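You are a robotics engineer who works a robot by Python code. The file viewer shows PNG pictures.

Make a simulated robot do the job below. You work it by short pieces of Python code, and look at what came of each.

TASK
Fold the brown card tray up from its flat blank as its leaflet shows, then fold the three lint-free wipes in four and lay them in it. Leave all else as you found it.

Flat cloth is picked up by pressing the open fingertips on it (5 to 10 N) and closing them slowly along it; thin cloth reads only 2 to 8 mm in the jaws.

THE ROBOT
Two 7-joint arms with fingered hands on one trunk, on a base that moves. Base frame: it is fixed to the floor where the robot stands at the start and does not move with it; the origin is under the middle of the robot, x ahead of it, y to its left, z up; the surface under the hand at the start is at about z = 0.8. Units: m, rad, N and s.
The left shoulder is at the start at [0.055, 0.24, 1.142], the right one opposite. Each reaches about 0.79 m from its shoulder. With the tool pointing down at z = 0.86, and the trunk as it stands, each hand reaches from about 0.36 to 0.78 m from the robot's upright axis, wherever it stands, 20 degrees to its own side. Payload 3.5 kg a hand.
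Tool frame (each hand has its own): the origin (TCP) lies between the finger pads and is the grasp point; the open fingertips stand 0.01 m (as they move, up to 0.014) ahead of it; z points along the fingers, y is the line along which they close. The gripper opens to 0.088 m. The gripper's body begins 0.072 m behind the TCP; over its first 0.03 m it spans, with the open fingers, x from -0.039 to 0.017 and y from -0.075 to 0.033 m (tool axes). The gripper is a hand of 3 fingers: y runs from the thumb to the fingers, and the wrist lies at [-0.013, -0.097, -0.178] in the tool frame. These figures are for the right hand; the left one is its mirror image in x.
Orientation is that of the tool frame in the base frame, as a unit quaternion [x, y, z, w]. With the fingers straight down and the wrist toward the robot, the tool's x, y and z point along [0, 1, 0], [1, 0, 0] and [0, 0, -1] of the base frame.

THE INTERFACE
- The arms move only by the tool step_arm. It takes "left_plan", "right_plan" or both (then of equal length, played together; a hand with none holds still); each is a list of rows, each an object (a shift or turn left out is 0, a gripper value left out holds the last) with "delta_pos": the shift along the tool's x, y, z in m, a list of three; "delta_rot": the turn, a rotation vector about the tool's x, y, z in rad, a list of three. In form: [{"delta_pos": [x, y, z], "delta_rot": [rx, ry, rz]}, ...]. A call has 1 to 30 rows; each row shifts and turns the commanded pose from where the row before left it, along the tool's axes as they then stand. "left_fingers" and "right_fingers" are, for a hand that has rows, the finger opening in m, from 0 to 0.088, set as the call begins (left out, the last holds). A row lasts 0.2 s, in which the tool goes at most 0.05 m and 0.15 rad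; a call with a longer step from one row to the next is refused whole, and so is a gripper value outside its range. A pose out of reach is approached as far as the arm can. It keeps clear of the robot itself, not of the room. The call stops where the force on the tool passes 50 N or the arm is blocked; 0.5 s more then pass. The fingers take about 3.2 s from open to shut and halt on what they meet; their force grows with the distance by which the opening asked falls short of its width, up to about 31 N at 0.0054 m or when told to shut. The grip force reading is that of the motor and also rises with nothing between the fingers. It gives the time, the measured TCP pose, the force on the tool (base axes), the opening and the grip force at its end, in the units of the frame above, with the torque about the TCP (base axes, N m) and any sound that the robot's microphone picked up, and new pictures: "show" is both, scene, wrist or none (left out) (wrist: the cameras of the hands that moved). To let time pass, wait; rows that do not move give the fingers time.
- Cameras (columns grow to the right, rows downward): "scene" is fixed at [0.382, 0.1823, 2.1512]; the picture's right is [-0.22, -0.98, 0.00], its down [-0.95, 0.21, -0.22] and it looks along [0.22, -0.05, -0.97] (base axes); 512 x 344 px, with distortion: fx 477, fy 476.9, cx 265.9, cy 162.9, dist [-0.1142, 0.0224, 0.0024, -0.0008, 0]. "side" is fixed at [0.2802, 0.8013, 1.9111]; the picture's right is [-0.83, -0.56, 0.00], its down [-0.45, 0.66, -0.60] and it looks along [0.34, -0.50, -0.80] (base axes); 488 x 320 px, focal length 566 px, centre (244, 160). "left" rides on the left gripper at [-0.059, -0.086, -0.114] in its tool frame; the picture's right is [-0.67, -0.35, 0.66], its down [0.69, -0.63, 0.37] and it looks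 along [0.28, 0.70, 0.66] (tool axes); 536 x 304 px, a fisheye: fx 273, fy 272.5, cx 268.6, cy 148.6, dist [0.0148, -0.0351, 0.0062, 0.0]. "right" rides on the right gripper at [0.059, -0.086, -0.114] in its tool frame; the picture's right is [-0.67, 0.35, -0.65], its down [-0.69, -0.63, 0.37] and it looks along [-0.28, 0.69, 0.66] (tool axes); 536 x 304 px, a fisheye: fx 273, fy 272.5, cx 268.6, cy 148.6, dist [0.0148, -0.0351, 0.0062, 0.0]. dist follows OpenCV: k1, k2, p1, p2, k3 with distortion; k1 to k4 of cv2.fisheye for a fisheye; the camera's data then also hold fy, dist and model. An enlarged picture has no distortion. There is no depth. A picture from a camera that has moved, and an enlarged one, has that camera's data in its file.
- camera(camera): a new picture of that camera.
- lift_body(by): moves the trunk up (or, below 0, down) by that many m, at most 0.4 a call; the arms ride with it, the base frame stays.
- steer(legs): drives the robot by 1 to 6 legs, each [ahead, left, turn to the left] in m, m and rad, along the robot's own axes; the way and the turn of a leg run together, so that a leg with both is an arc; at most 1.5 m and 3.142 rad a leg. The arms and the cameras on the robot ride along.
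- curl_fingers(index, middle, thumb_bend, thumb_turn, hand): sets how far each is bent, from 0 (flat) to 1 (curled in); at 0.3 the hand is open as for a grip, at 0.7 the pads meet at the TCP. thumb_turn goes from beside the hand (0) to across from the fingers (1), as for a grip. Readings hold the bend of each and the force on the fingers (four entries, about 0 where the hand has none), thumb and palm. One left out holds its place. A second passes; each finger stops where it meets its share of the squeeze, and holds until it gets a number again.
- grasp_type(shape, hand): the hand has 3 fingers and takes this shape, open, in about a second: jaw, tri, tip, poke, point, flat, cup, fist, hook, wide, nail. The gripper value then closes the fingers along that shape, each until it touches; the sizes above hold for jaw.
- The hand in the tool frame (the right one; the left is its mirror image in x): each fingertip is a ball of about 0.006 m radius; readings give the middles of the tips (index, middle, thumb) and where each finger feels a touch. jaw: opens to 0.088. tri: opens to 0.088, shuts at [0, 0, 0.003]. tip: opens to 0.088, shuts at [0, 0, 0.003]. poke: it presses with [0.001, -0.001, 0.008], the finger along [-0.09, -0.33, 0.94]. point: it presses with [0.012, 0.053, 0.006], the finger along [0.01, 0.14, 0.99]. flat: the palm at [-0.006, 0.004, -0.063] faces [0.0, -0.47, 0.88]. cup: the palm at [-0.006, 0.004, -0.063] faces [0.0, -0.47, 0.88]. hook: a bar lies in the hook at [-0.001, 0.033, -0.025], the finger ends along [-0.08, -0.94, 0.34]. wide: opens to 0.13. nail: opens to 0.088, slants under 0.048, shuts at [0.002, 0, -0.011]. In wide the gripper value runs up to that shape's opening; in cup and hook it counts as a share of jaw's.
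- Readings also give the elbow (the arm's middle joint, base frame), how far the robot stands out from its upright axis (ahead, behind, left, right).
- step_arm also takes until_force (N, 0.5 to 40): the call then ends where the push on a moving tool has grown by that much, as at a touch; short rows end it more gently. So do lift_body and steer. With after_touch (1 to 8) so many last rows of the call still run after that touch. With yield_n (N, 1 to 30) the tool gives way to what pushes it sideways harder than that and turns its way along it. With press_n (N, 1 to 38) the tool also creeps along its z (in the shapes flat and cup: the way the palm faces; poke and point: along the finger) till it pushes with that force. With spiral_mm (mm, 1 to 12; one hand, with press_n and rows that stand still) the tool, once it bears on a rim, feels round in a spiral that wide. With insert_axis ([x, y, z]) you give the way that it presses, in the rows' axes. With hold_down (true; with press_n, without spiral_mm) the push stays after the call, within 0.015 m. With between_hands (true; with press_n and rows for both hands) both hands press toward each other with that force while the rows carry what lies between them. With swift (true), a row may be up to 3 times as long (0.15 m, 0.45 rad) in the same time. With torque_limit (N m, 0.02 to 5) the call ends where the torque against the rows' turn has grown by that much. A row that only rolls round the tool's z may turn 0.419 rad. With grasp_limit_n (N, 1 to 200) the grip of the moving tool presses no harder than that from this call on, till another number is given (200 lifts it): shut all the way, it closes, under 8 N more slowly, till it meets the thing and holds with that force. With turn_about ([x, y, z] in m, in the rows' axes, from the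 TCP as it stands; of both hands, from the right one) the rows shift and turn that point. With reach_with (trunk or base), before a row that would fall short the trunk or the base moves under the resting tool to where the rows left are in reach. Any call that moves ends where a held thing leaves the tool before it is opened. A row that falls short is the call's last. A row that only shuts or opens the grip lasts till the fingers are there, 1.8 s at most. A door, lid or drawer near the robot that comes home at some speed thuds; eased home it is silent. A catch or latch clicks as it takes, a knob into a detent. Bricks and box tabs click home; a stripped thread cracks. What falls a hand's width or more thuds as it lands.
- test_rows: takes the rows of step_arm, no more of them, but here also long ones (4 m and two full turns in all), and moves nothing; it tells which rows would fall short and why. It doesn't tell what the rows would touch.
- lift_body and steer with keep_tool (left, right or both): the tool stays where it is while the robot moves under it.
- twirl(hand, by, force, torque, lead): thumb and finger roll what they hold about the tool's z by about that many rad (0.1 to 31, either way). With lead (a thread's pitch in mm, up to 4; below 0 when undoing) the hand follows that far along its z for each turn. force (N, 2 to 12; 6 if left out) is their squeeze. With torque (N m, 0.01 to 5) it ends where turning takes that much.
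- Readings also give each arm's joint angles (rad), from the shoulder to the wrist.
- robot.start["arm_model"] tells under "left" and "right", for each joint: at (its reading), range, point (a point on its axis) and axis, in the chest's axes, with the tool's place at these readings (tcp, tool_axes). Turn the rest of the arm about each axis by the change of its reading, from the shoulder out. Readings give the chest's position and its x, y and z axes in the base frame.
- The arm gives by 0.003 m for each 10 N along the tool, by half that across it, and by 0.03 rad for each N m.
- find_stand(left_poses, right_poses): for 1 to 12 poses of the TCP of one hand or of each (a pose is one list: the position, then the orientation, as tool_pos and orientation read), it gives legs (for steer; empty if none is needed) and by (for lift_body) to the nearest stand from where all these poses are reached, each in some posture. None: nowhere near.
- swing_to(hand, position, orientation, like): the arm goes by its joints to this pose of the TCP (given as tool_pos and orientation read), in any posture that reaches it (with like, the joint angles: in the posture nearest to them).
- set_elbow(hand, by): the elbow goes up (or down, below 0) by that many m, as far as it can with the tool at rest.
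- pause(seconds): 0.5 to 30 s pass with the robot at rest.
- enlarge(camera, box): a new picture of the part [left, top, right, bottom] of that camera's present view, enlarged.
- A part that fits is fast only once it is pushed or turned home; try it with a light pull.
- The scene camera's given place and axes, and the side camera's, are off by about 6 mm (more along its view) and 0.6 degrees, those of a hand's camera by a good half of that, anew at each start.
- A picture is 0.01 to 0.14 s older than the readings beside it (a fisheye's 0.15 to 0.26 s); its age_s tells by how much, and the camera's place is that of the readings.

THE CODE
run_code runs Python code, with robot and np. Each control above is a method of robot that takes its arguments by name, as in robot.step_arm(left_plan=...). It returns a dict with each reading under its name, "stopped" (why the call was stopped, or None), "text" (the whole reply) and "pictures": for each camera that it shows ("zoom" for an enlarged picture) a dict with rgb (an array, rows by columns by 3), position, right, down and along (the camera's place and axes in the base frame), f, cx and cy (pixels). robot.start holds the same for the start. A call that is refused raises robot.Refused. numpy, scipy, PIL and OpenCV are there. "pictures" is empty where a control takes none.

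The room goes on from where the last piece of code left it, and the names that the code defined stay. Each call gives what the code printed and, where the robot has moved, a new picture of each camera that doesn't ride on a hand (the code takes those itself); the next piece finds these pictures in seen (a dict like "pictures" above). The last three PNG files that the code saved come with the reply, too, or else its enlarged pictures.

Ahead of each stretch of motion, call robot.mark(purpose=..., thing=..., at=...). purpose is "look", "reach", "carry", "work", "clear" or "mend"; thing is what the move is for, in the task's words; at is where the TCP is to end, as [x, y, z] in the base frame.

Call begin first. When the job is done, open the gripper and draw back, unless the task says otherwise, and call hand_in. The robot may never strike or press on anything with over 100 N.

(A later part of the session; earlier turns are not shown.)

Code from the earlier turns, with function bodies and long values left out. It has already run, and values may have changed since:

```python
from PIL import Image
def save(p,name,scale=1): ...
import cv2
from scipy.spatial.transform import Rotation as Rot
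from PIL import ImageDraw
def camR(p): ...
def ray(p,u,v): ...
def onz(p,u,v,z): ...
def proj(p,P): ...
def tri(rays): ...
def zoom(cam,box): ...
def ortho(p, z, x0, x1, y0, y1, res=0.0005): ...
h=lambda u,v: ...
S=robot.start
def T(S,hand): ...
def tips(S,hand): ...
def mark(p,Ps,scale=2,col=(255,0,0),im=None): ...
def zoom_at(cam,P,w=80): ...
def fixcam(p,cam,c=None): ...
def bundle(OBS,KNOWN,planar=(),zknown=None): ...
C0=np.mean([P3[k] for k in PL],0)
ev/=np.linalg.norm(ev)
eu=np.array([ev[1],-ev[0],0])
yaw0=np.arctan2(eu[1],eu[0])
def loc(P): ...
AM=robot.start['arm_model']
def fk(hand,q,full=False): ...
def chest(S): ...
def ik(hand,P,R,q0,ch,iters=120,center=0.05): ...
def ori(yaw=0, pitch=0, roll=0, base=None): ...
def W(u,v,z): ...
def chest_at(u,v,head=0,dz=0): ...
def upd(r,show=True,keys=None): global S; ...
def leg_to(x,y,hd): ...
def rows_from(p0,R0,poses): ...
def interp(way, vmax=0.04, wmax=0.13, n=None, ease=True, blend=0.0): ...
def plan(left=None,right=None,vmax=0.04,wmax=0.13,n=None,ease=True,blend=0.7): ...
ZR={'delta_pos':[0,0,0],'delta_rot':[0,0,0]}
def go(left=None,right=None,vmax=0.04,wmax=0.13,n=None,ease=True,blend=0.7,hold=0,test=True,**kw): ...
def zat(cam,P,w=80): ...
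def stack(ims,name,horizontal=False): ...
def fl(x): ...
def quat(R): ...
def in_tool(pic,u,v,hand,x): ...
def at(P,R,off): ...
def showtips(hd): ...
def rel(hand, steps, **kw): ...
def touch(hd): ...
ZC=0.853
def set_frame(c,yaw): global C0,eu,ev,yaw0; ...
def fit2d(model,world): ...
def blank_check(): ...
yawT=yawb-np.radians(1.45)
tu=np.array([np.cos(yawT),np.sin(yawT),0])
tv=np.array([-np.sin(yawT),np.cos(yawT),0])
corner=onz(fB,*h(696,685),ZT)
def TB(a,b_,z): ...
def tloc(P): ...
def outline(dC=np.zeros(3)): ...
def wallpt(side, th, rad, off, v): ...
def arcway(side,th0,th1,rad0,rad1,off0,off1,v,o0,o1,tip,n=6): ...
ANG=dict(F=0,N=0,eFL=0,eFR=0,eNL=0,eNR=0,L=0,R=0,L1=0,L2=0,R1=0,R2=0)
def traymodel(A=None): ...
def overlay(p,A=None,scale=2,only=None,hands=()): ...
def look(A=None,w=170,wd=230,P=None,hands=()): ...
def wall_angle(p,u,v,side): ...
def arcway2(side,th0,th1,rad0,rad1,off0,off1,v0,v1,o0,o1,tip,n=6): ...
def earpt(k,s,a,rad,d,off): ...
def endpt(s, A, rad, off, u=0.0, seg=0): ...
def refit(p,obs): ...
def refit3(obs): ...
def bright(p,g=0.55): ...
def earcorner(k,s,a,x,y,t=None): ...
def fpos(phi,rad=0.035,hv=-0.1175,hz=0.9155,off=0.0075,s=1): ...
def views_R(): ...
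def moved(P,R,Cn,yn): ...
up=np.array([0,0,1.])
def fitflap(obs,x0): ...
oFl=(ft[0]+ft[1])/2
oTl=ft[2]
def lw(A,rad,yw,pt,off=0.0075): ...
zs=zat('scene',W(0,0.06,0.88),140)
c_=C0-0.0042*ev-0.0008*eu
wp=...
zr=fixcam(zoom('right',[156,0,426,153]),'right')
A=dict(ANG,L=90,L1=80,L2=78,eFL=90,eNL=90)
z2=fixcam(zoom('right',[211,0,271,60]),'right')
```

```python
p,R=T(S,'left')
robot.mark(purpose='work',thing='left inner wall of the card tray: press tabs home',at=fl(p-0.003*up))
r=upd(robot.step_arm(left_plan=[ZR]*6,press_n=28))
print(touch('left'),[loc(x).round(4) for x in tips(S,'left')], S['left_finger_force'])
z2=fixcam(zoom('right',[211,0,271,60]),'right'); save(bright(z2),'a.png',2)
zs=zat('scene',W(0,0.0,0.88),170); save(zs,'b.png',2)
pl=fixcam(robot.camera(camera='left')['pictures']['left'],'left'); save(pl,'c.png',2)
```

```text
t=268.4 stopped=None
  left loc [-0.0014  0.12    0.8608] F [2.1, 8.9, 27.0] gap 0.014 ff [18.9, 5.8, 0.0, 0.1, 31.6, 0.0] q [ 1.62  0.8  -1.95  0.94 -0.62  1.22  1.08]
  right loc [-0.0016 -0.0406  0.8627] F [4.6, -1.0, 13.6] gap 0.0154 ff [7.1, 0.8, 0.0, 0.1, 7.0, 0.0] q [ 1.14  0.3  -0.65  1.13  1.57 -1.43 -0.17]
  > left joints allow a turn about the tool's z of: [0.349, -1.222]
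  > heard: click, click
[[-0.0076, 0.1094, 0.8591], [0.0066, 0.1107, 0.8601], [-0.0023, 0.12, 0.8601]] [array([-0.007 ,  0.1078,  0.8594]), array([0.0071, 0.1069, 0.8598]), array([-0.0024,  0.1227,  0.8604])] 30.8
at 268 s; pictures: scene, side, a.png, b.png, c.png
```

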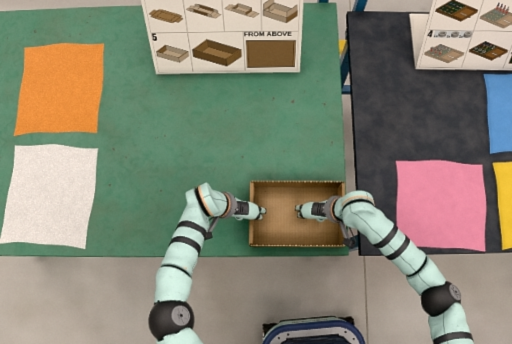

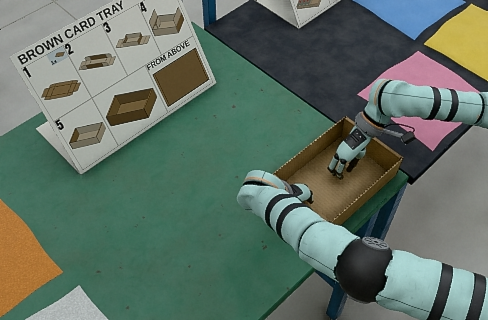

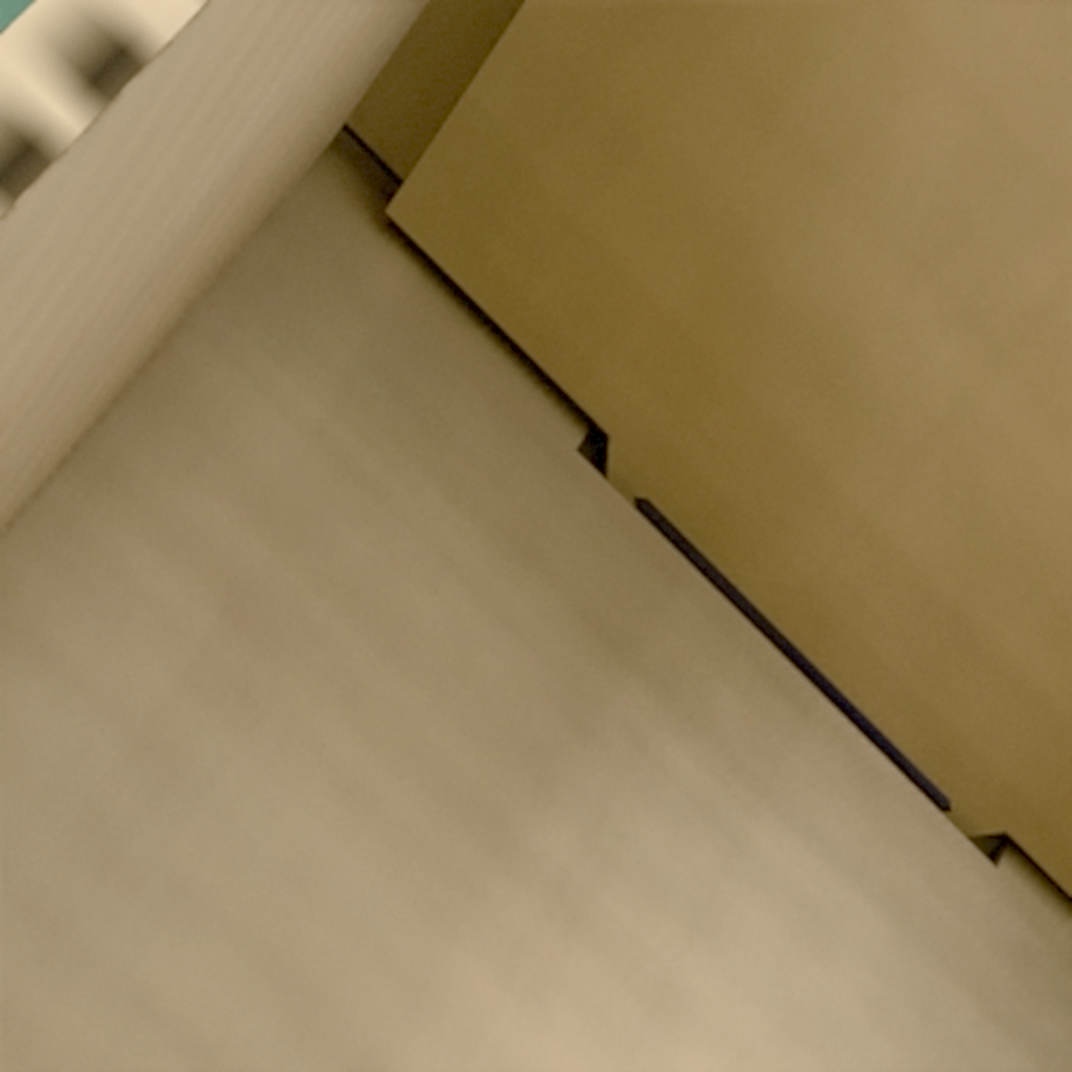

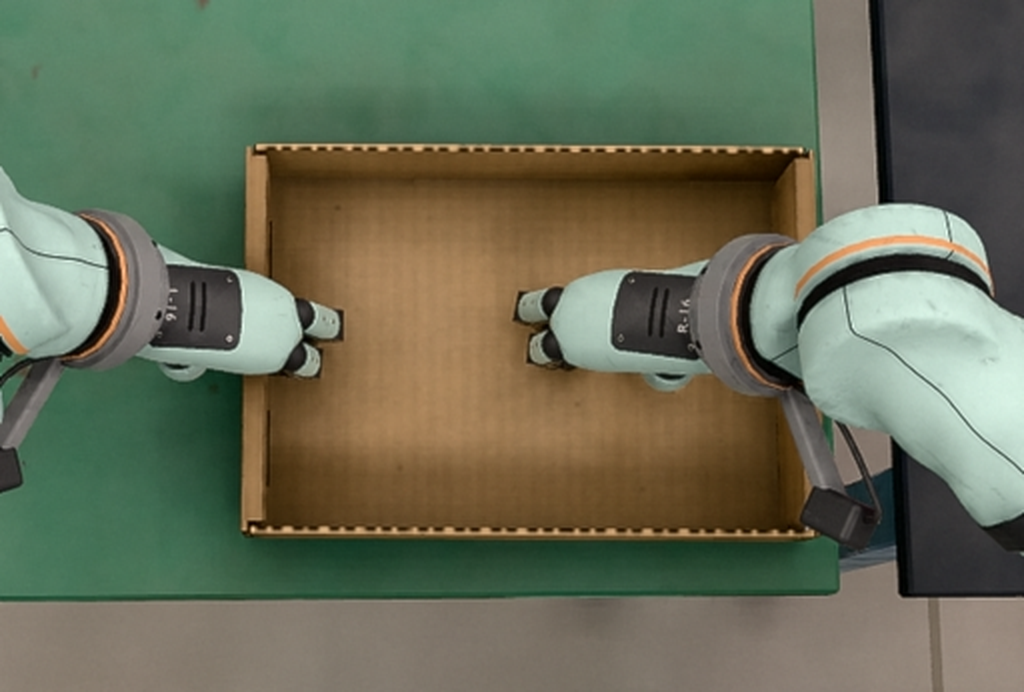

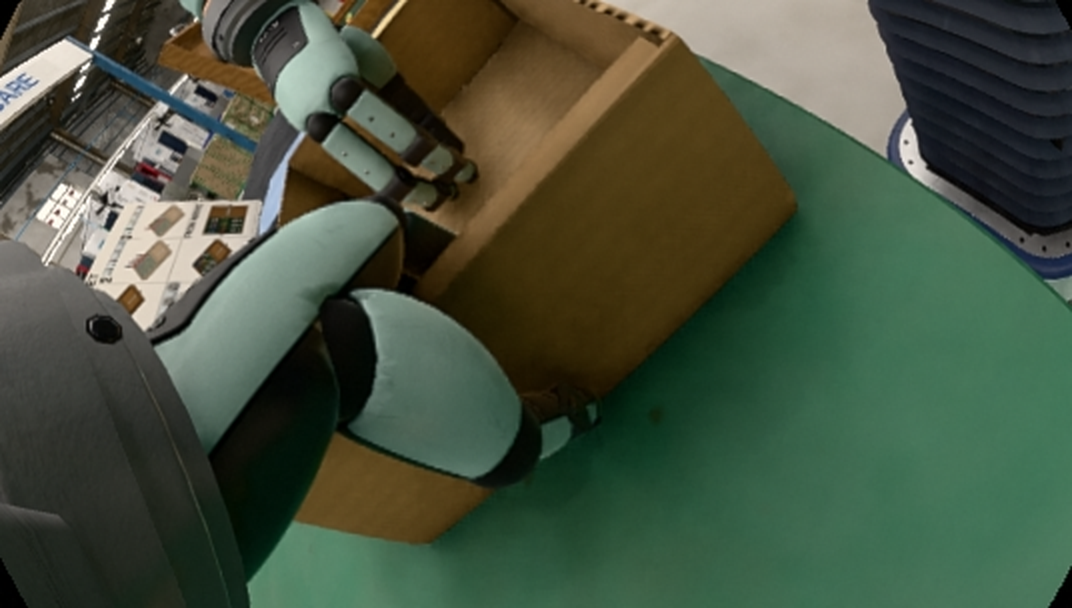

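```python
zw=zat('scene',TB(0.16,0.85,0.853),190); zo=zat('scene',TB(0.49,0.85,0.853),190)
save(zw,'a.png',2); save(zo,'b.png',2)
save(zat('side',TB(0.3,0.72,0.853),110),'c.png',2)
```

```text
at 268 s; pictures: a.png, b.png, c.png
```

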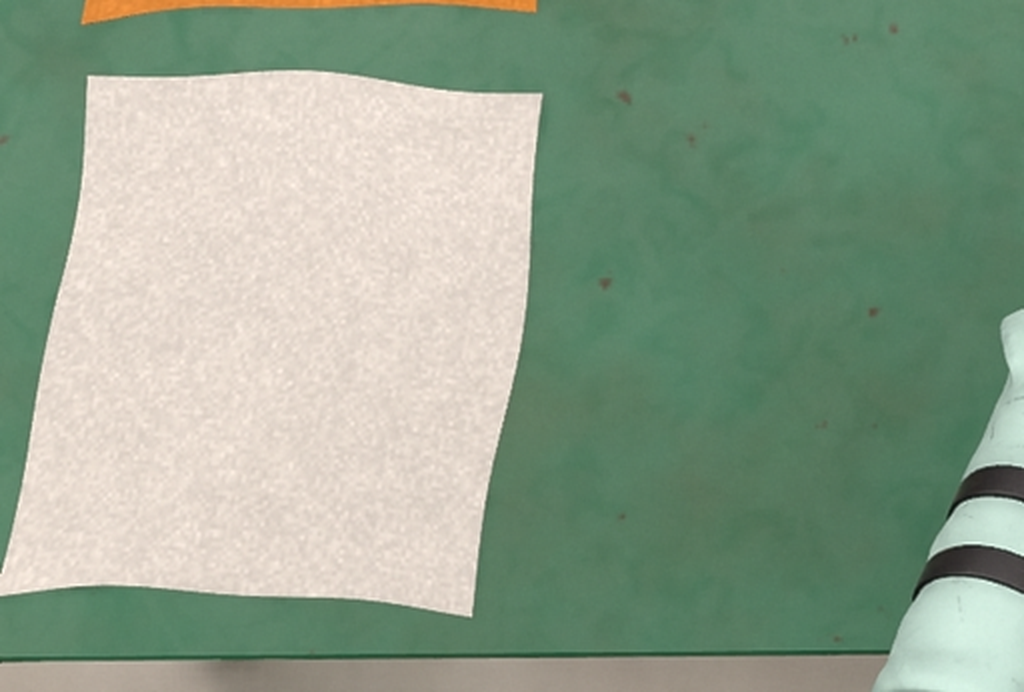

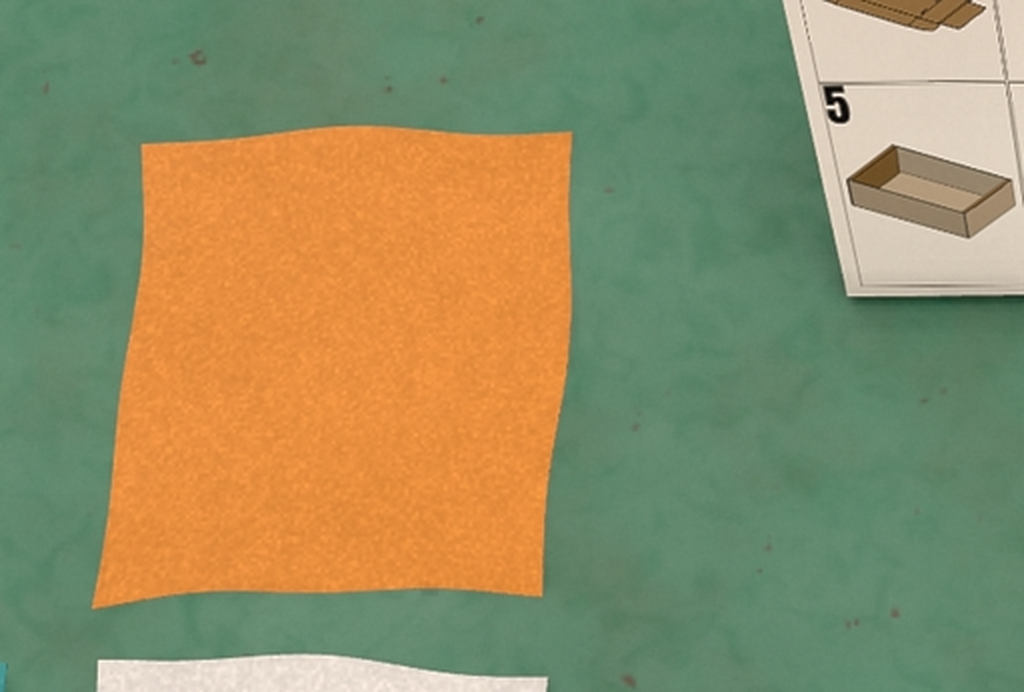

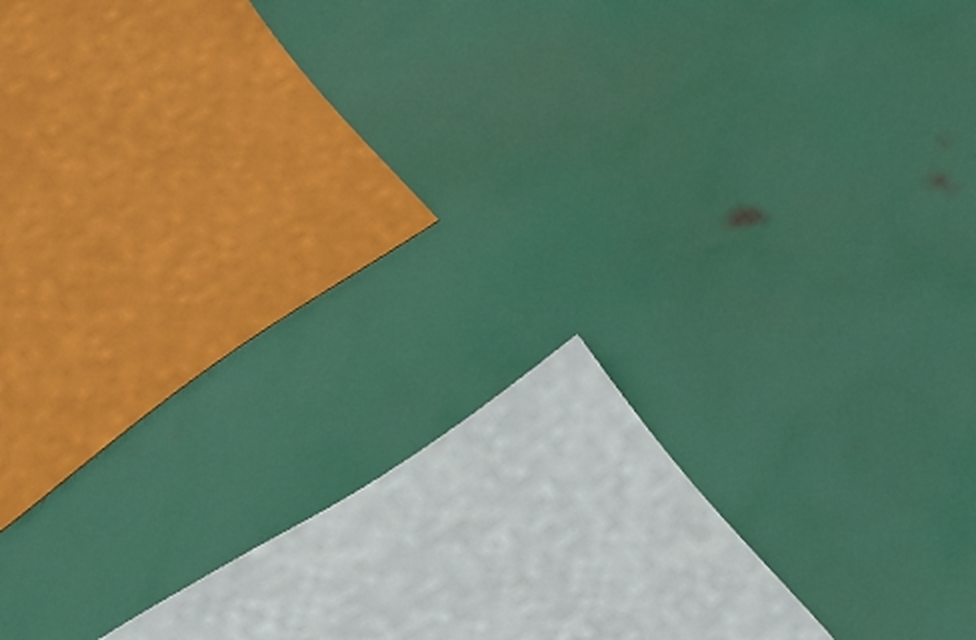

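```python
for nm,p,pts in (('white',zw,[(473,617),(542,94),(88,75),(-3,596)]),('orange',zo,[(542,597),(572,131),(142,144),(92,608),(8,664)])):
    print(nm,[tloc(onz(p,*h(*px),0.852)).round(3)[:2].tolist() for px in pts])
print('robot',tloc([*S['robot x, y, heading'][:2],0]), 'leaflet',tloc([1.010,0.388,0]),tloc([0.924,-0.027,0]))
print(S['stands out'], S['trunk travel left (down, up)'])
def bortho(p,z,a0,a1,b0,b1,res=0.0005,grid=0.05):
    As=np.arange(a1,a0,-res); Bs=np.arange(b1,b0,-res); A_,B_=np.meshgrid(As,Bs,indexing='ij')
    P=np.c_[corner[0]+A_.ravel()*tu[0]+B_.ravel()*tv[0],corner[1]+A_.ravel()*tu[1]+B_.ravel()*tv[1],np.full(A_.size,z)]
    uv=proj(p,P).astype(np.float32); uv[((P-p['position'])@p['along'])<0.005]=-100
    im=cv2.remap(np.asarray(p['rgb']).astype(np.uint8),uv[:,0].reshape(A_.shape),uv[:,1].reshape(A_.shape),cv2.INTER_CUBIC)
    im=Image.fromarray(im); d=ImageDraw.Draw(im)
    if grid:
        for a in np.arange(np.ceil(a0/grid)*grid,a1,grid):
            y=(a1-a)/res; d.text((2,y-10),'%.2f'%a,fill=(255,0,0))
            for b in np.arange(np.ceil(b0/grid)*grid,b1,grid):
                x=(b1-b)/res; d.line([x-3,y,x+3,y],fill=(255,0,0)); d.line([x,y-3,x,y+3],fill=(255,0,0))
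        for b in np.arange(np.ceil(b0/grid)*grid,b1,grid): d.text(((b1-b)/res+2,2),'%.2f'%b,fill=(255,0,0))
    return im
pr=fixcam(robot.camera(camera='right')['pictures']['right'],'right'); save(pr,'a.png',2)
bortho(fixcam(robot.camera(camera='scene')['pictures']['scene'],'scene'),0.852,-0.7,0.8,-0.2,1.15,res=0.0015,grid=0.1).save('b.png')
```

```text
white [[0.016, 0.715], [0.299, 0.701], [0.312, 0.952], [0.028, 0.967]]
orange [[0.346, 0.707], [0.631, 0.712], [0.624, 0.964], [0.341, 0.96], [0.308, 1.003]]
robot [-0.466   0.0371  0.    ] leaflet [0.5256 0.5441 0.    ] [0.5286 0.1203 0.    ]
[0.66, 0.25, 0.42, 0.33] [-0.224, 0.23]
at 268 s; pictures: a.png, b.png
```

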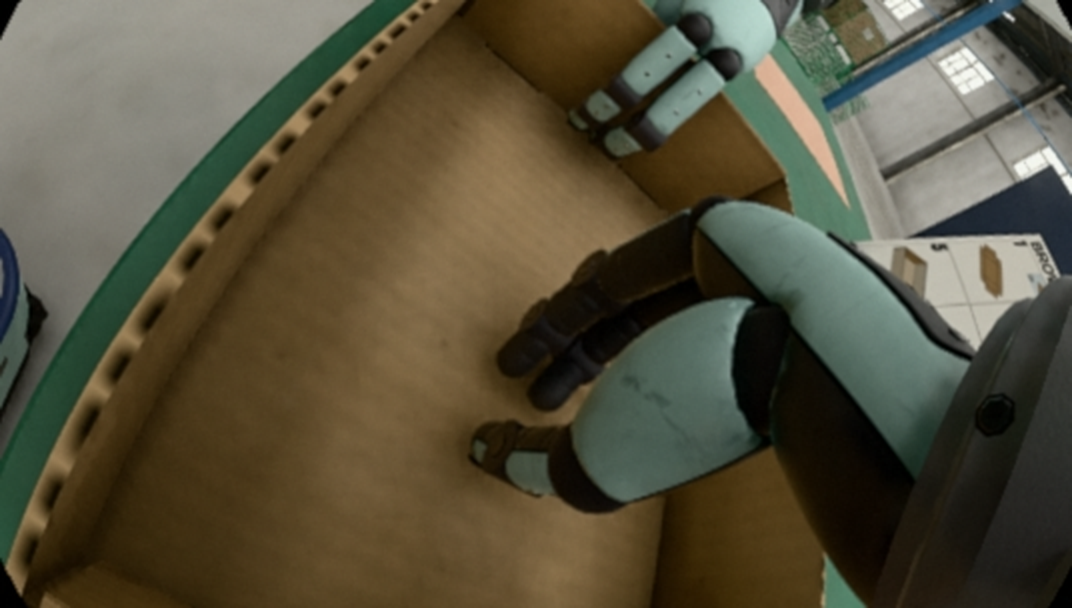

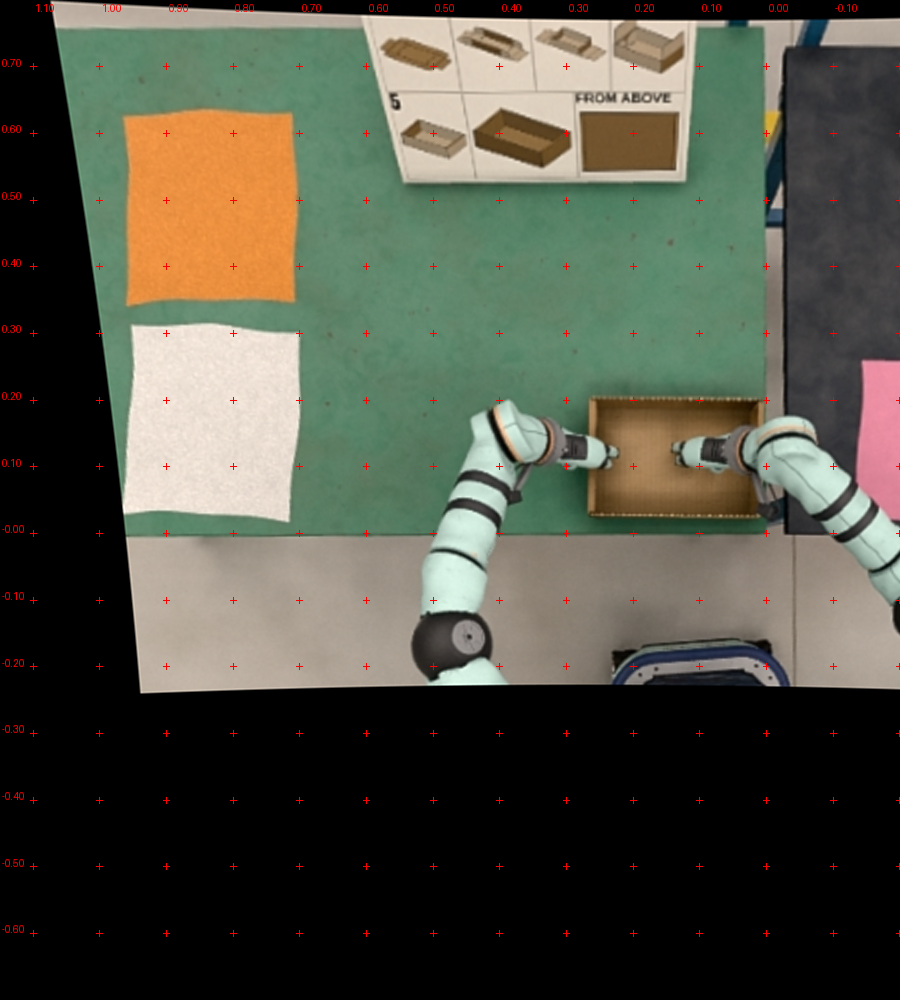

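```python
print(np.round(AM['left']['range'],2).tolist())
def bo(yaw=0,pitch=0,roll=0): return ori(yaw,pitch,roll,base=yawT)
def chest_at(a,b,hd=None,ch=None):
    x0,y0,h0=S['robot x, y, heading']; cp,cR=chest(S) if ch is None else ch; hd=yawT if hd is None else hd
    Q=Rot.from_euler('z',hd-h0).as_matrix(); return TB(a,b,0)+Q@(cp-np.array([x0,y0,0])),Q@cR
ch=chest_at(-0.385,0.835)
def chain(hand,poses,q0,ch):
    q=np.array(q0)
    for nm,(P,R) in poses:
        q,e,m,el=ik(hand,P,R,q,ch); print('  %-8s'%nm,q.round(2),'err %.3f margin %.2f'%(e,m),'elbow',tloc(el).round(2))
Lp=[('near',(TB(0.04,0.947,0.86),bo(-5))),('top',(TB(0.16,0.94,0.97),bo(-5))),('far',(TB(0.28,0.935,0.865),bo(-5))),('orange',(TB(0.36,0.94,0.86),bo(-5))),
    ('f2 a',(TB(0.18,0.95,0.86),bo(-80))),('f2 b',(TB(0.18,0.73,0.865),bo(-80))),('tray',(TB(0.14,0.47,0.88),bo(-80))),('f2 far',(TB(0.28,0.95,0.86),bo(-80))),('f2 farb',(TB(0.28,0.73,0.865),bo(-80))),('trayfar',(TB(0.24,0.47,0.88),bo(-80)))]
for q0 in (S['left_joint angles'],[1,.6,-.6,1.3,1.8,-1.5,-.3]):
    print('left'); chain('left',Lp,q0,ch)
Rp=[('near',(TB(0.03,0.735,0.86),bo(5))),('top',(TB(0.16,0.73,0.97),bo(5))),('far',(TB(0.28,0.72,0.865),bo(5))),('orange',(TB(0.36,0.727,0.86),bo(5))),
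    ('f2 a',(TB(0.28,0.94,0.86),bo(80))),('f2 b',(TB(0.28,0.73,0.865),bo(80))),('tray',(TB(0.24,0.47,0.88),bo(80))),('f2 near',(TB(0.18,0.94,0.86),bo(80))),('f2 nearb',(TB(0.18,0.73,0.865),bo(80))),('traynear',(TB(0.14,0.47,0.88),bo(80)))]
print('right'); chain('right',Rp,S['right_joint angles'],ch)
```

```text
[[-1.15, 2.97], [-0.4, 2.57], [-2.57, 2.57], [0.03, 2.51], [-2.86, 2.86], [-2.86, 2.86], [-3.0, 3.0]]
left
  near     [ 1.43  0.97 -1.6   2.26  1.04 -1.56  2.21] err 0.000 margin 0.25 elbow [-0.07  1.24  1.13]
  top      [ 1.59  0.96 -1.36  1.87  1.41 -1.45  1.73] err 0.000 margin 0.64 elbow [-0.05  1.22  1.18]
  far      [ 1.38  0.59 -1.24  1.14  1.2  -1.15  1.23] err 0.000 margin 0.99 elbow [-0.03  1.14  1.09]
  orange   [ 1.51  0.26 -1.33  0.34  1.53 -0.87  0.63] err 0.014 margin 0.31 elbow [-0.02  1.04  1.1 ]
  f2 a     [ 1.12  0.72 -0.86  1.27  2.   -1.34 -0.46] err 0.000 margin 0.86 elbow [-0.07  1.2   1.04]
  f2 b     [ 1.34  0.15 -0.87  0.84  1.72 -1.26 -0.31] err 0.000 margin 0.55 elbow [-0.04  1.02  1.05]
  tray     [ 1.68 -0.38 -0.97  0.05  1.73 -0.92 -0.43] err 0.140 margin 0.02 elbow [-0.1   0.86  1.11]
  f2 far   [-1.    2.55  1.37  0.05  2.69 -2.63 -2.98] err 0.907 margin 0.02 elbow [-0.15  1.25  1.3 ]
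  f2 farb  [-1.13  2.55  1.54  0.05  2.84 -2.84 -2.98] err 1.042 margin 0.02 elbow [-0.14  1.25  1.28]
  trayfar  [-1.13  2.55  1.39  0.05  2.32 -2.46 -2.98] err 1.251 margin 0.02 elbow [-0.14  1.25  1.27]
left
  near     [ 0.71  0.7  -0.79  2.24  1.05 -2.04  1.77] err 0.000 margin 0.27 elbow [-0.15  1.23  0.95]
  top      [ 1.22  0.79 -0.87  1.86  1.38 -1.85  1.65] err 0.000 margin 0.65 elbow [-0.06  1.21  1.08]
  far      [ 1.22  0.5  -0.9   1.14  1.05 -1.32  1.13] err 0.000 margin 0.90 elbow [-0.04  1.13  1.04]
  orange   [ 1.49  0.25 -1.19  0.34  1.4  -0.89  0.63] err 0.014 margin 0.30 elbow [-0.02  1.04  1.09]
  f2 a     [ 1.09  0.69 -0.81  1.27  1.97 -1.38 -0.45] err 0.000 margin 0.89 elbow [-0.07  1.2   1.03]
  f2 b     [ 1.33  0.14 -0.85  0.84  1.7  -1.27 -0.31] err 0.000 margin 0.54 elbow [-0.04  1.02  1.05]
  tray     [ 1.69 -0.38 -0.96  0.05  1.72 -0.92 -0.42] err 0.140 margin 0.02 elbow [-0.1   0.86  1.11]
  f2 far   [-0.83  2.55  1.34  0.05  2.61 -2.52 -2.98] err 0.931 margin 0.02 elbow [-0.17  1.24  1.32]
  f2 farb  [-1.13  2.55  1.42  0.05  2.49 -2.75 -2.98] err 1.062 margin 0.02 elbow [-0.14  1.25  1.27]
  trayfar  [-1.13  2.55  1.42  0.05  2.25 -2.37 -2.98] err 1.251 margin 0.02 elbow [-0.14  1.25  1.27]
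right
  near     [ 0.66  0.61 -0.76  2.26  1.03 -2.15  1.79] err 0.000 margin 0.25 elbow [-0.15  0.46  0.93]
  top      [ 1.19  0.77 -0.82  1.87  1.37 -1.89  1.65] err 0.000 margin 0.65 elbow [-0.06  0.46  1.07]
  far      [ 1.18  0.53 -0.85  1.17  1.04 -1.33  1.1 ] err 0.000 margin 0.93 elbow [-0.04  0.53  1.04]
  orange   [ 1.48  0.26 -1.15  0.33  1.38 -0.9   0.62] err 0.011 margin 0.30 elbow [-0.02  0.63  1.09]
  f2 a     [ 1.55 -0.06 -0.85  0.13  1.96 -1.21 -0.82] err 0.061 margin 0.09 elbow [-0.04  0.72  1.1 ]
  f2 b     [ 1.51  0.24 -0.47  0.05  1.84 -1.51 -1.04] err 0.011 margin 0.02 elbow [-0.02  0.63  1.11]
  tray     [ 2.95  0.4  -0.44  0.05  1.49 -1.31 -2.98] err 1.353 margin 0.02 elbow [-0.25  0.68  1.46]
  f2 near  [-1.13  2.55  1.43  0.05  2.84 -2.84 -2.98] err 1.029 margin 0.02 elbow [-0.14  0.42  1.28]
  f2 nearb [-1.13  2.55  1.55  0.05  2.84 -2.84 -2.98] err 0.890 margin 0.02 elbow [-0.14  0.42  1.28]
  traynear [-1.13  2.55  1.63  0.05  2.84 -2.84 -2.47] err 0.653 margin 0.02 elbow [-0.14  0.42  1.28]
at 268 s; pictures: none, as the robot has not moved
```

```python
refit3([(zs,(.083,.1205,.062),(256,148)),(zs,(.083,-.1205,.062),(804,150)),(zs,(-.083,.1205,.062),(251,530)),(zs,(-.083,-.1205,.062),(803,533))])
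print(tloc(C0),np.degrees(yaw0-yawT))
def RB(f,l,z):
    x,y,hd=S['robot x, y, heading']; return np.array([x+f*np.cos(hd)-l*np.sin(hd),y+f*np.sin(hd)+l*np.cos(hd),z])
def ro(yaw=0,pitch=0,roll=0): return ori(yaw,pitch,roll,base=S['robot x, y, heading'][2])
pr_,Rr_=T(S,'right'); pl_,Rl_=T(S,'left')
wr=[(pr_+0.09*up,ori(70)),(RB(0.64,-0.12,0.99),ro(5))]
pl2=plan(right=wr,vmax=0.035,wmax=0.13); n=len(pl2['right_plan'])
pl2['left_plan']=[ZR,{'delta_pos':fl(Rl_.T@(0.006*up+0.002*ev))},{'delta_pos':fl(Rl_.T@(0.006*up))}]+[ZR]*(n-3)
print(robot.test_rows(**pl2)['text'])
robot.mark(purpose='clear',thing='card tray',at=fl(wr[-1][0]))
r=upd(robot.step_arm(**pl2,right_fingers=0.032))
pl_,Rl_=T(S,'left'); off_tray=Rl_.T@(C0-np.array([pl_[0],pl_[1],C0[2]]))
x,y,hd=S['robot x, y, heading']; d=0.015*tu+0.39*tv
robot.mark(purpose='carry',thing='card tray, next to the wipes',at=fl(pl_+d))
r=upd(robot.steer(legs=[leg_to(x+d[0],y+d[1],hd)]))
print('robot',tloc([*S['robot x, y, heading'][:2],0]),np.degrees(S['robot x, y, heading'][2]-yawT), tloc(T(S,'left')[0]))
save(zat('scene',TB(0.15,0.6,0.88),260),'a.png',2)
```

```text
moved -0.00022850347579291125 -0.0051180478409834 -0.39821937247079753 res px 4.086252756718068
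[0.1065 0.1406 0.853 ] -0.8306445198081527
every row is in reach
left fingertips at the last pose, as now bent (base frame): [[0.533, 0.193, 0.86], [0.547, 0.189, 0.86], [0.542, 0.207, 0.861]]
right fingertips at the last pose, as now bent (base frame): [[0.568, -0.103, 0.98], [0.566, -0.118, 0.98], [0.54, -0.108, 0.981]]
t=271.4 stopped=None
  left loc [-0.0019  0.1239  0.8622] F [-1.2, -0.1, 2.6] gap 0.0138 ff [17.8, 6.9, 0.0, 0.1, 23.8, 0.1] q [ 1.64  0.81 -1.95  0.98 -0.62  1.2   1.09]
  right loc [ 0.0788 -0.1769  0.9833] F [-0.8, 0.3, -0.2] gap 0.031 ff [0.0, 0.0, 0.0, 0.0, 0.1, 0.1] q [ 1.25  0.62 -0.68  1.45  1.28 -1.77  1.28]
  > left joints allow a turn about the tool's z of: [0.349, -1.222]
  > right joints allow a turn about the tool's z of: [1.571, -1.571]
t=274.3 stopped=None
  left loc [-0.0032  0.5254  0.8621] F [0.2, -1.1, 2.7] gap 0.0119 ff [18.6, 8.9, 0.0, 0.1, 26.8, 0.0] q [ 1.64  0.81 -1.95  0.98 -0.62  1.2   1.09]
  right loc [0.0842 0.2267 0.9834] F [-0.4, -0.2, -2.2] gap 0.031 ff [0.0, 0.1, 0.1, 0.1, 0.1, 0.0] q [ 1.25  0.62 -0.68  1.45  1.28 -1.77  1.27]
robot [-0.4552  0.4194  0.    ] 5.75662715947983 [0.111  0.666  0.8621]
at 274 s; pictures: scene, side, a.png
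```

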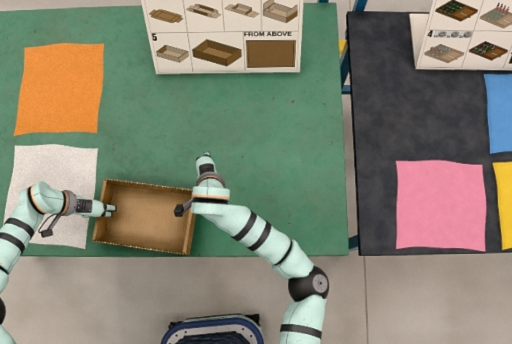

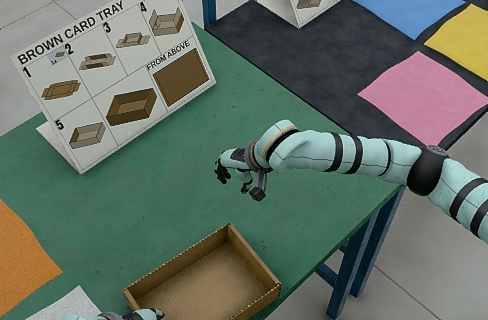

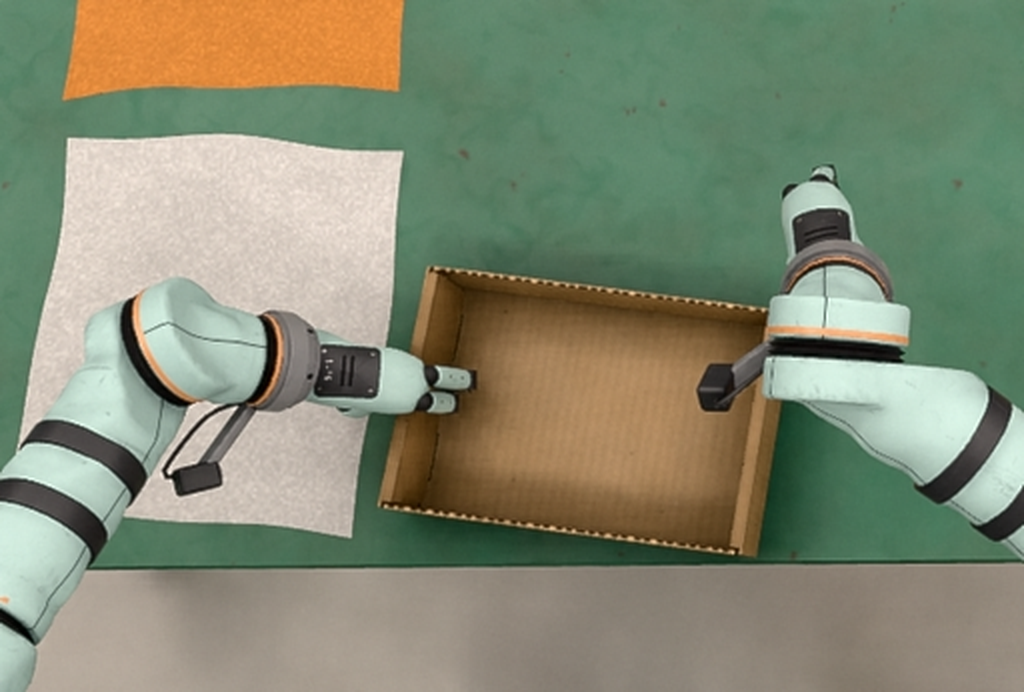

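```python
zs=zat('scene',TB(0.15,0.6,0.88),260)
set_frame(TB(0.10,0.54,ZC),yawT-0.12)
refit3([(zs,(.083,.1205,.062),(437,269)),(zs,(-.083,.1205,.062),(387,506)),(zs,(-.083,-.1205,.062),(748,553))])
print(tloc(C0),np.degrees(yaw0-yawT))
pl_,Rl_=T(S,'left'); Cn=TB(0.125,0.515,ZC); yn=yawT
P,R=moved(pl_,Rl_,Cn,yn)
robot.mark(purpose='carry',thing='card tray, next to the wipes',at=fl(P))
go(left=[(pl_+0.008*up+0.3*(P-pl_),Rl_),(P+0.008*up,R),(P+0.001*up,R)],vmax=0.012,wmax=0.05,blend=0.3)
zs=zat('scene',TB(0.15,0.6,0.88),260); set_frame(Cn,yn)
ANG.update(L=90,L1=90,L2=90,eFL=90,eNL=90,F=90,N=90)
overlay(zs,ANG).save('a.png')
```

```text
moved 0.0012608679892942927 -0.0033758101869801834 -0.16203970786069066 res px 2.9177032685052495
[0.1008 0.5365 0.853 ] -7.0375332494305685
t=275.8 stopped=None
  left loc [0.0053 0.1087 0.8636] F [0.6, -0.5, 1.0] gap 0.0095 ff [20.2, 3.9, 0.0, 0.0, 24.0, 0.0] q [ 1.66  0.81 -1.95  1.05 -0.58  1.04  1.29]
  right loc [ 0.1138 -0.1583  0.983 ] F [-0.8, 0.3, -1.8] gap 0.031 ff [0.1, 0.0, 0.0, 0.0, 0.1, 0.0] q [ 1.25  0.63 -0.68  1.45  1.28 -1.77  1.28]
  > left joints allow a turn about the tool's z of: [0.524, -1.047]
at 276 s; pictures: scene, side, a.png
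```

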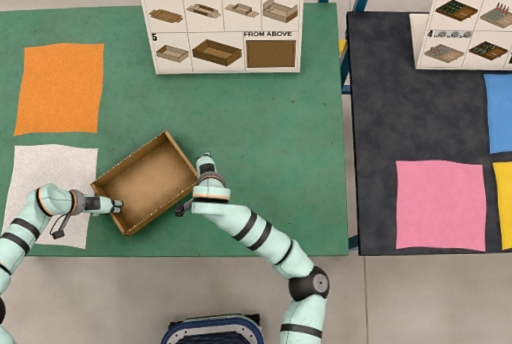

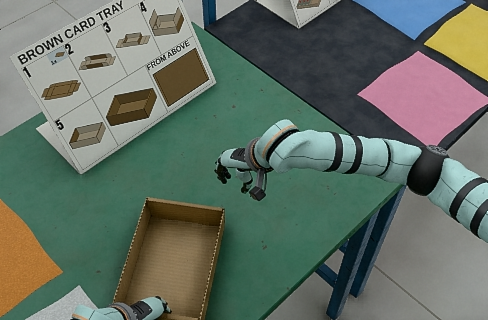

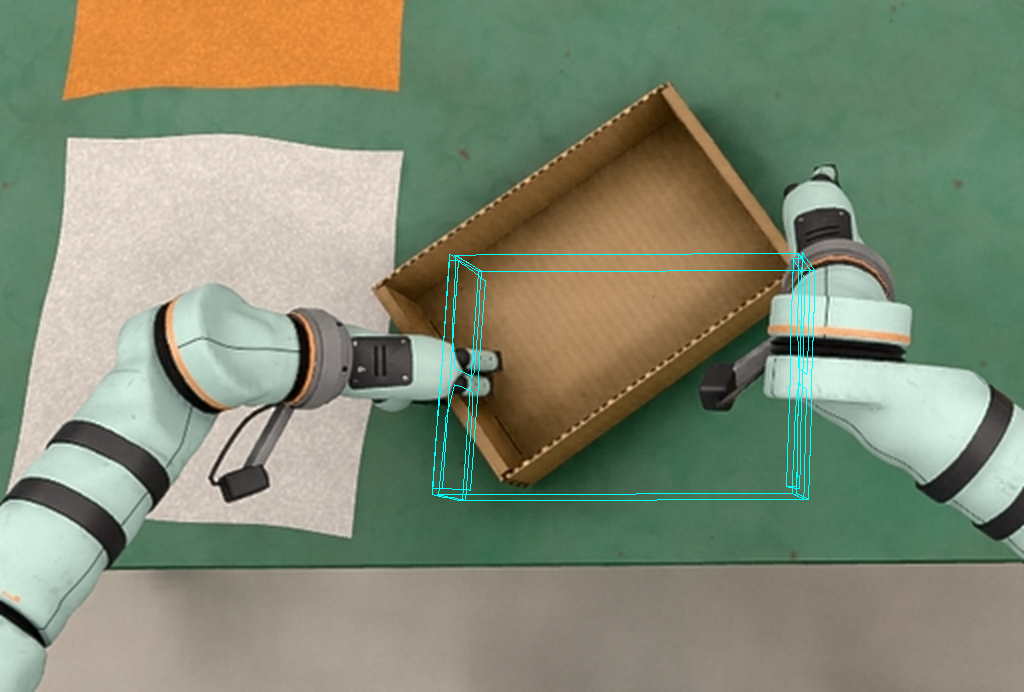

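```python
set_frame(TB(0.19,0.54,ZC),yawT+0.62)
refit3([(zs,(.083,.1205,.062),(380,286)),(zs,(.083,-.1205,.062),(662,86)),(zs,(-.083,.1205,.062),(508,477))])
print(tloc(C0),np.degrees(yaw0-yawT)); print(touch('left'),[loc(x).round(4) for x in tips(S,'left')],S['left_fingertips'])
overlay(zs,ANG).save('a.png')
pl_,Rl_=T(S,'left'); Cn=TB(0.125,0.52,ZC)
for dy in (0,5):
    P,R=moved(pl_,Rl_,Cn,yawT+np.radians(dy)); print(tloc(P))
    print(robot.test_rows(**plan(left=[(P,R)],wmax=0.08))['text'])
```

```text
moved 0.0025482458772619686 -0.0003443051748429947 1.3905247334257442 res px 0.9841910801013114
[0.1922 0.5413 0.853 ] 36.913908031536785
[[-0.0082, 0.118, 0.8607], [0.0068, 0.1169, 0.8638], [-0.0019, 0.127, 0.8634]] [array([-0.008 ,  0.113 ,  0.8617]), array([0.0057, 0.1128, 0.8631]), array([-0.0036,  0.1285,  0.8635])] [[-0.0037, 0.0166, 0.0025], [0.0084, 0.0101, 0.0009], [-0.0074, 0.0009, 0.0001]]
[0.1283 0.6457 0.8636]
left hand would fall short: row 8, 9 (row 8: the arm is stretched; short by 0.002 m and 0.07 rad; the last pose is in reach with the trunk moved by -0.15 m; with reach_with the robot looks for a place from which the rows are in reach)
left fingertips at the last pose, as now bent (base frame): [[0.628, 0.564, 0.86], [0.643, 0.559, 0.862], [0.638, 0.577, 0.863]]
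[0.1174 0.6455 0.8636]
every row is in reach
left fingertips at the last pose, as now bent (base frame): [[0.619, 0.565, 0.86], [0.633, 0.561, 0.862], [0.626, 0.579, 0.863]]
at 276 s; pictures: scene, side, a.png
```

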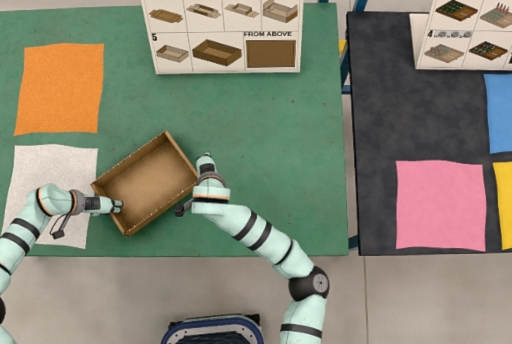

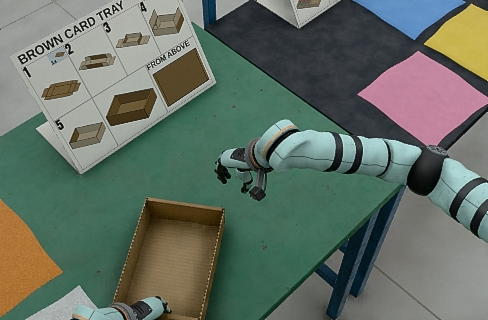

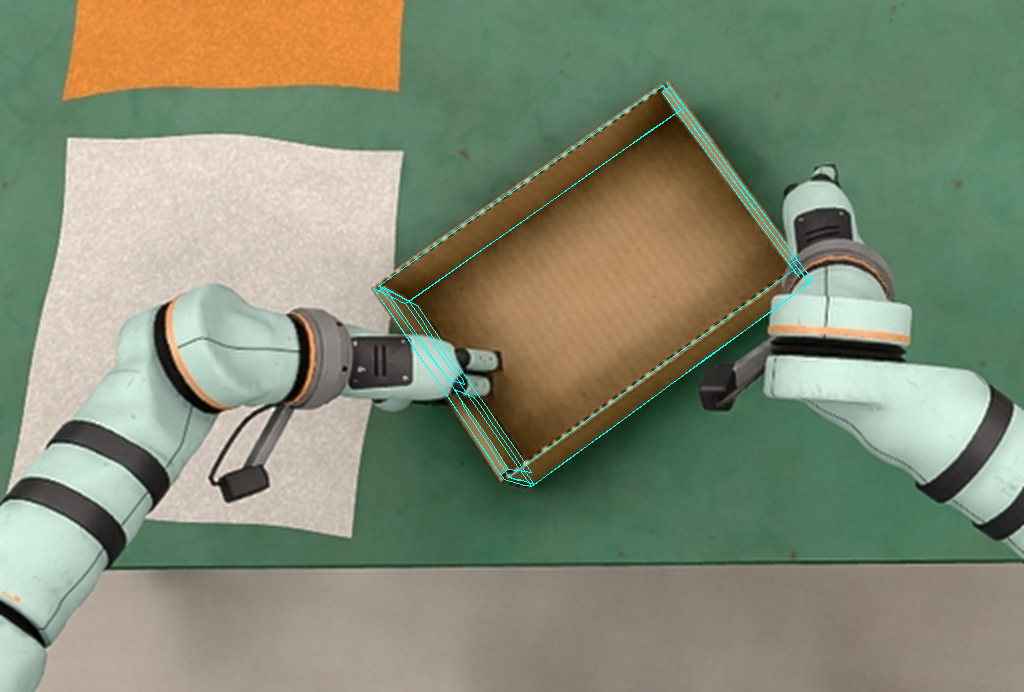

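```python
pl_,Rl_=T(S,'left')
Q=Rot.from_euler('z',np.radians(-18)).as_matrix(); P=TB(0.122,0.645,pl_[2])
robot.mark(purpose='mend',thing='card tray, set square again',at=fl(P))
go(left=[(P,Q@Rl_)],wmax=0.07,grasp_limit_n=14)
print(S['left_fingertips'])
zs=zat('scene',TB(0.15,0.6,0.88),260); save(zs,'a.png',2)
```

```text
t=277.6 stopped=None
  left loc [0.0069 0.1255 0.8634] F [-1.4, -1.4, 0.3] gap 0.0106 ff [7.6, 3.5, 0.0, 0.0, 10.8, 0.0] q [ 1.62  0.64 -1.95  0.7  -0.71  1.49  0.85]
  right loc [-0.1041 -0.142   0.9831] F [-0.4, 0.2, -1.5] gap 0.031 ff [0.1, 0.0, 0.0, 0.0, 0.0, 0.1] q [ 1.25  0.63 -0.68  1.45  1.28 -1.77  1.28]
  > left joints allow a turn about the tool's z of: [0.175, -1.396]
[[-0.0062, 0.0143, 0.0031], [0.0094, 0.0133, 0.0023], [-0.0001, -0.0031, 0.0003]]
at 278 s; pictures: scene, side, a.png
```

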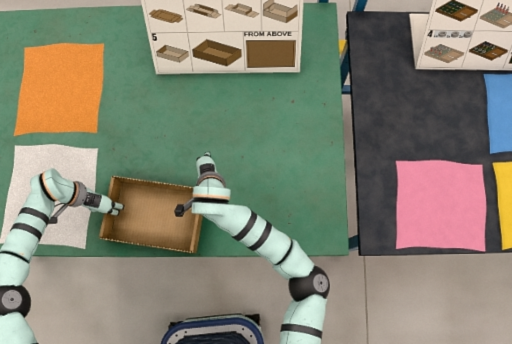

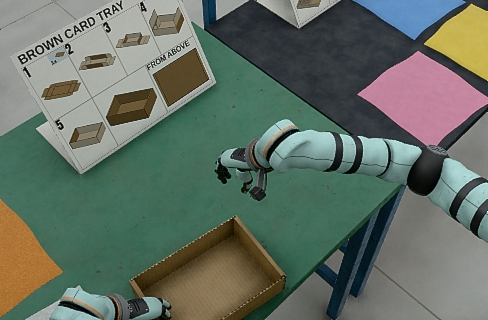

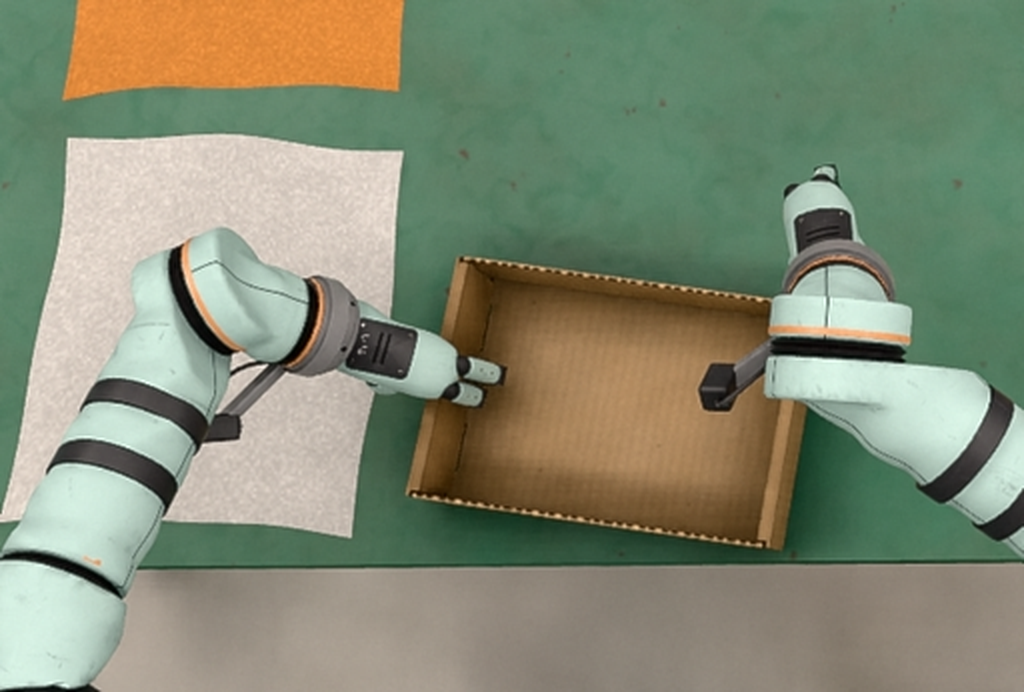

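```python
pl_,Rl_=T(S,'left')
Q=Rot.from_euler('z',np.radians(7.5)).as_matrix()
go(left=[(pl_-0.004*tv+0.002*tu,Q@Rl_)],n=3)
zs=zat('scene',TB(0.15,0.6,0.88),260); save(zs,'a.png',2)
print(S['left_fingertips'],tloc(T(S,'left')[0]))
```

```text
t=279.4 stopped=None
  left loc [0.0064 0.1224 0.8633] F [-0.8, -0.9, 0.2] gap 0.0107 ff [6.2, 5.0, 0.0, 0.1, 10.8, 0.0] q [ 1.63  0.71 -1.93  0.84 -0.66  1.3   1.04]
  right loc [-0.1043 -0.1421  0.983 ] F [-1.0, 0.2, -1.4] gap 0.031 ff [0.1, 0.0, 0.0, 0.1, 0.0, 0.0] q [ 1.25  0.63 -0.68  1.45  1.28 -1.77  1.27]
  > left joints allow a turn about the tool's z of: [0.349, -1.222]
[[-0.0059, 0.0125, 0.003], [0.0089, 0.015, 0.0025], [0.0006, -0.0032, 0.0017]] [0.1239 0.643  0.8633]
at 279 s; pictures: scene, side, a.png
```

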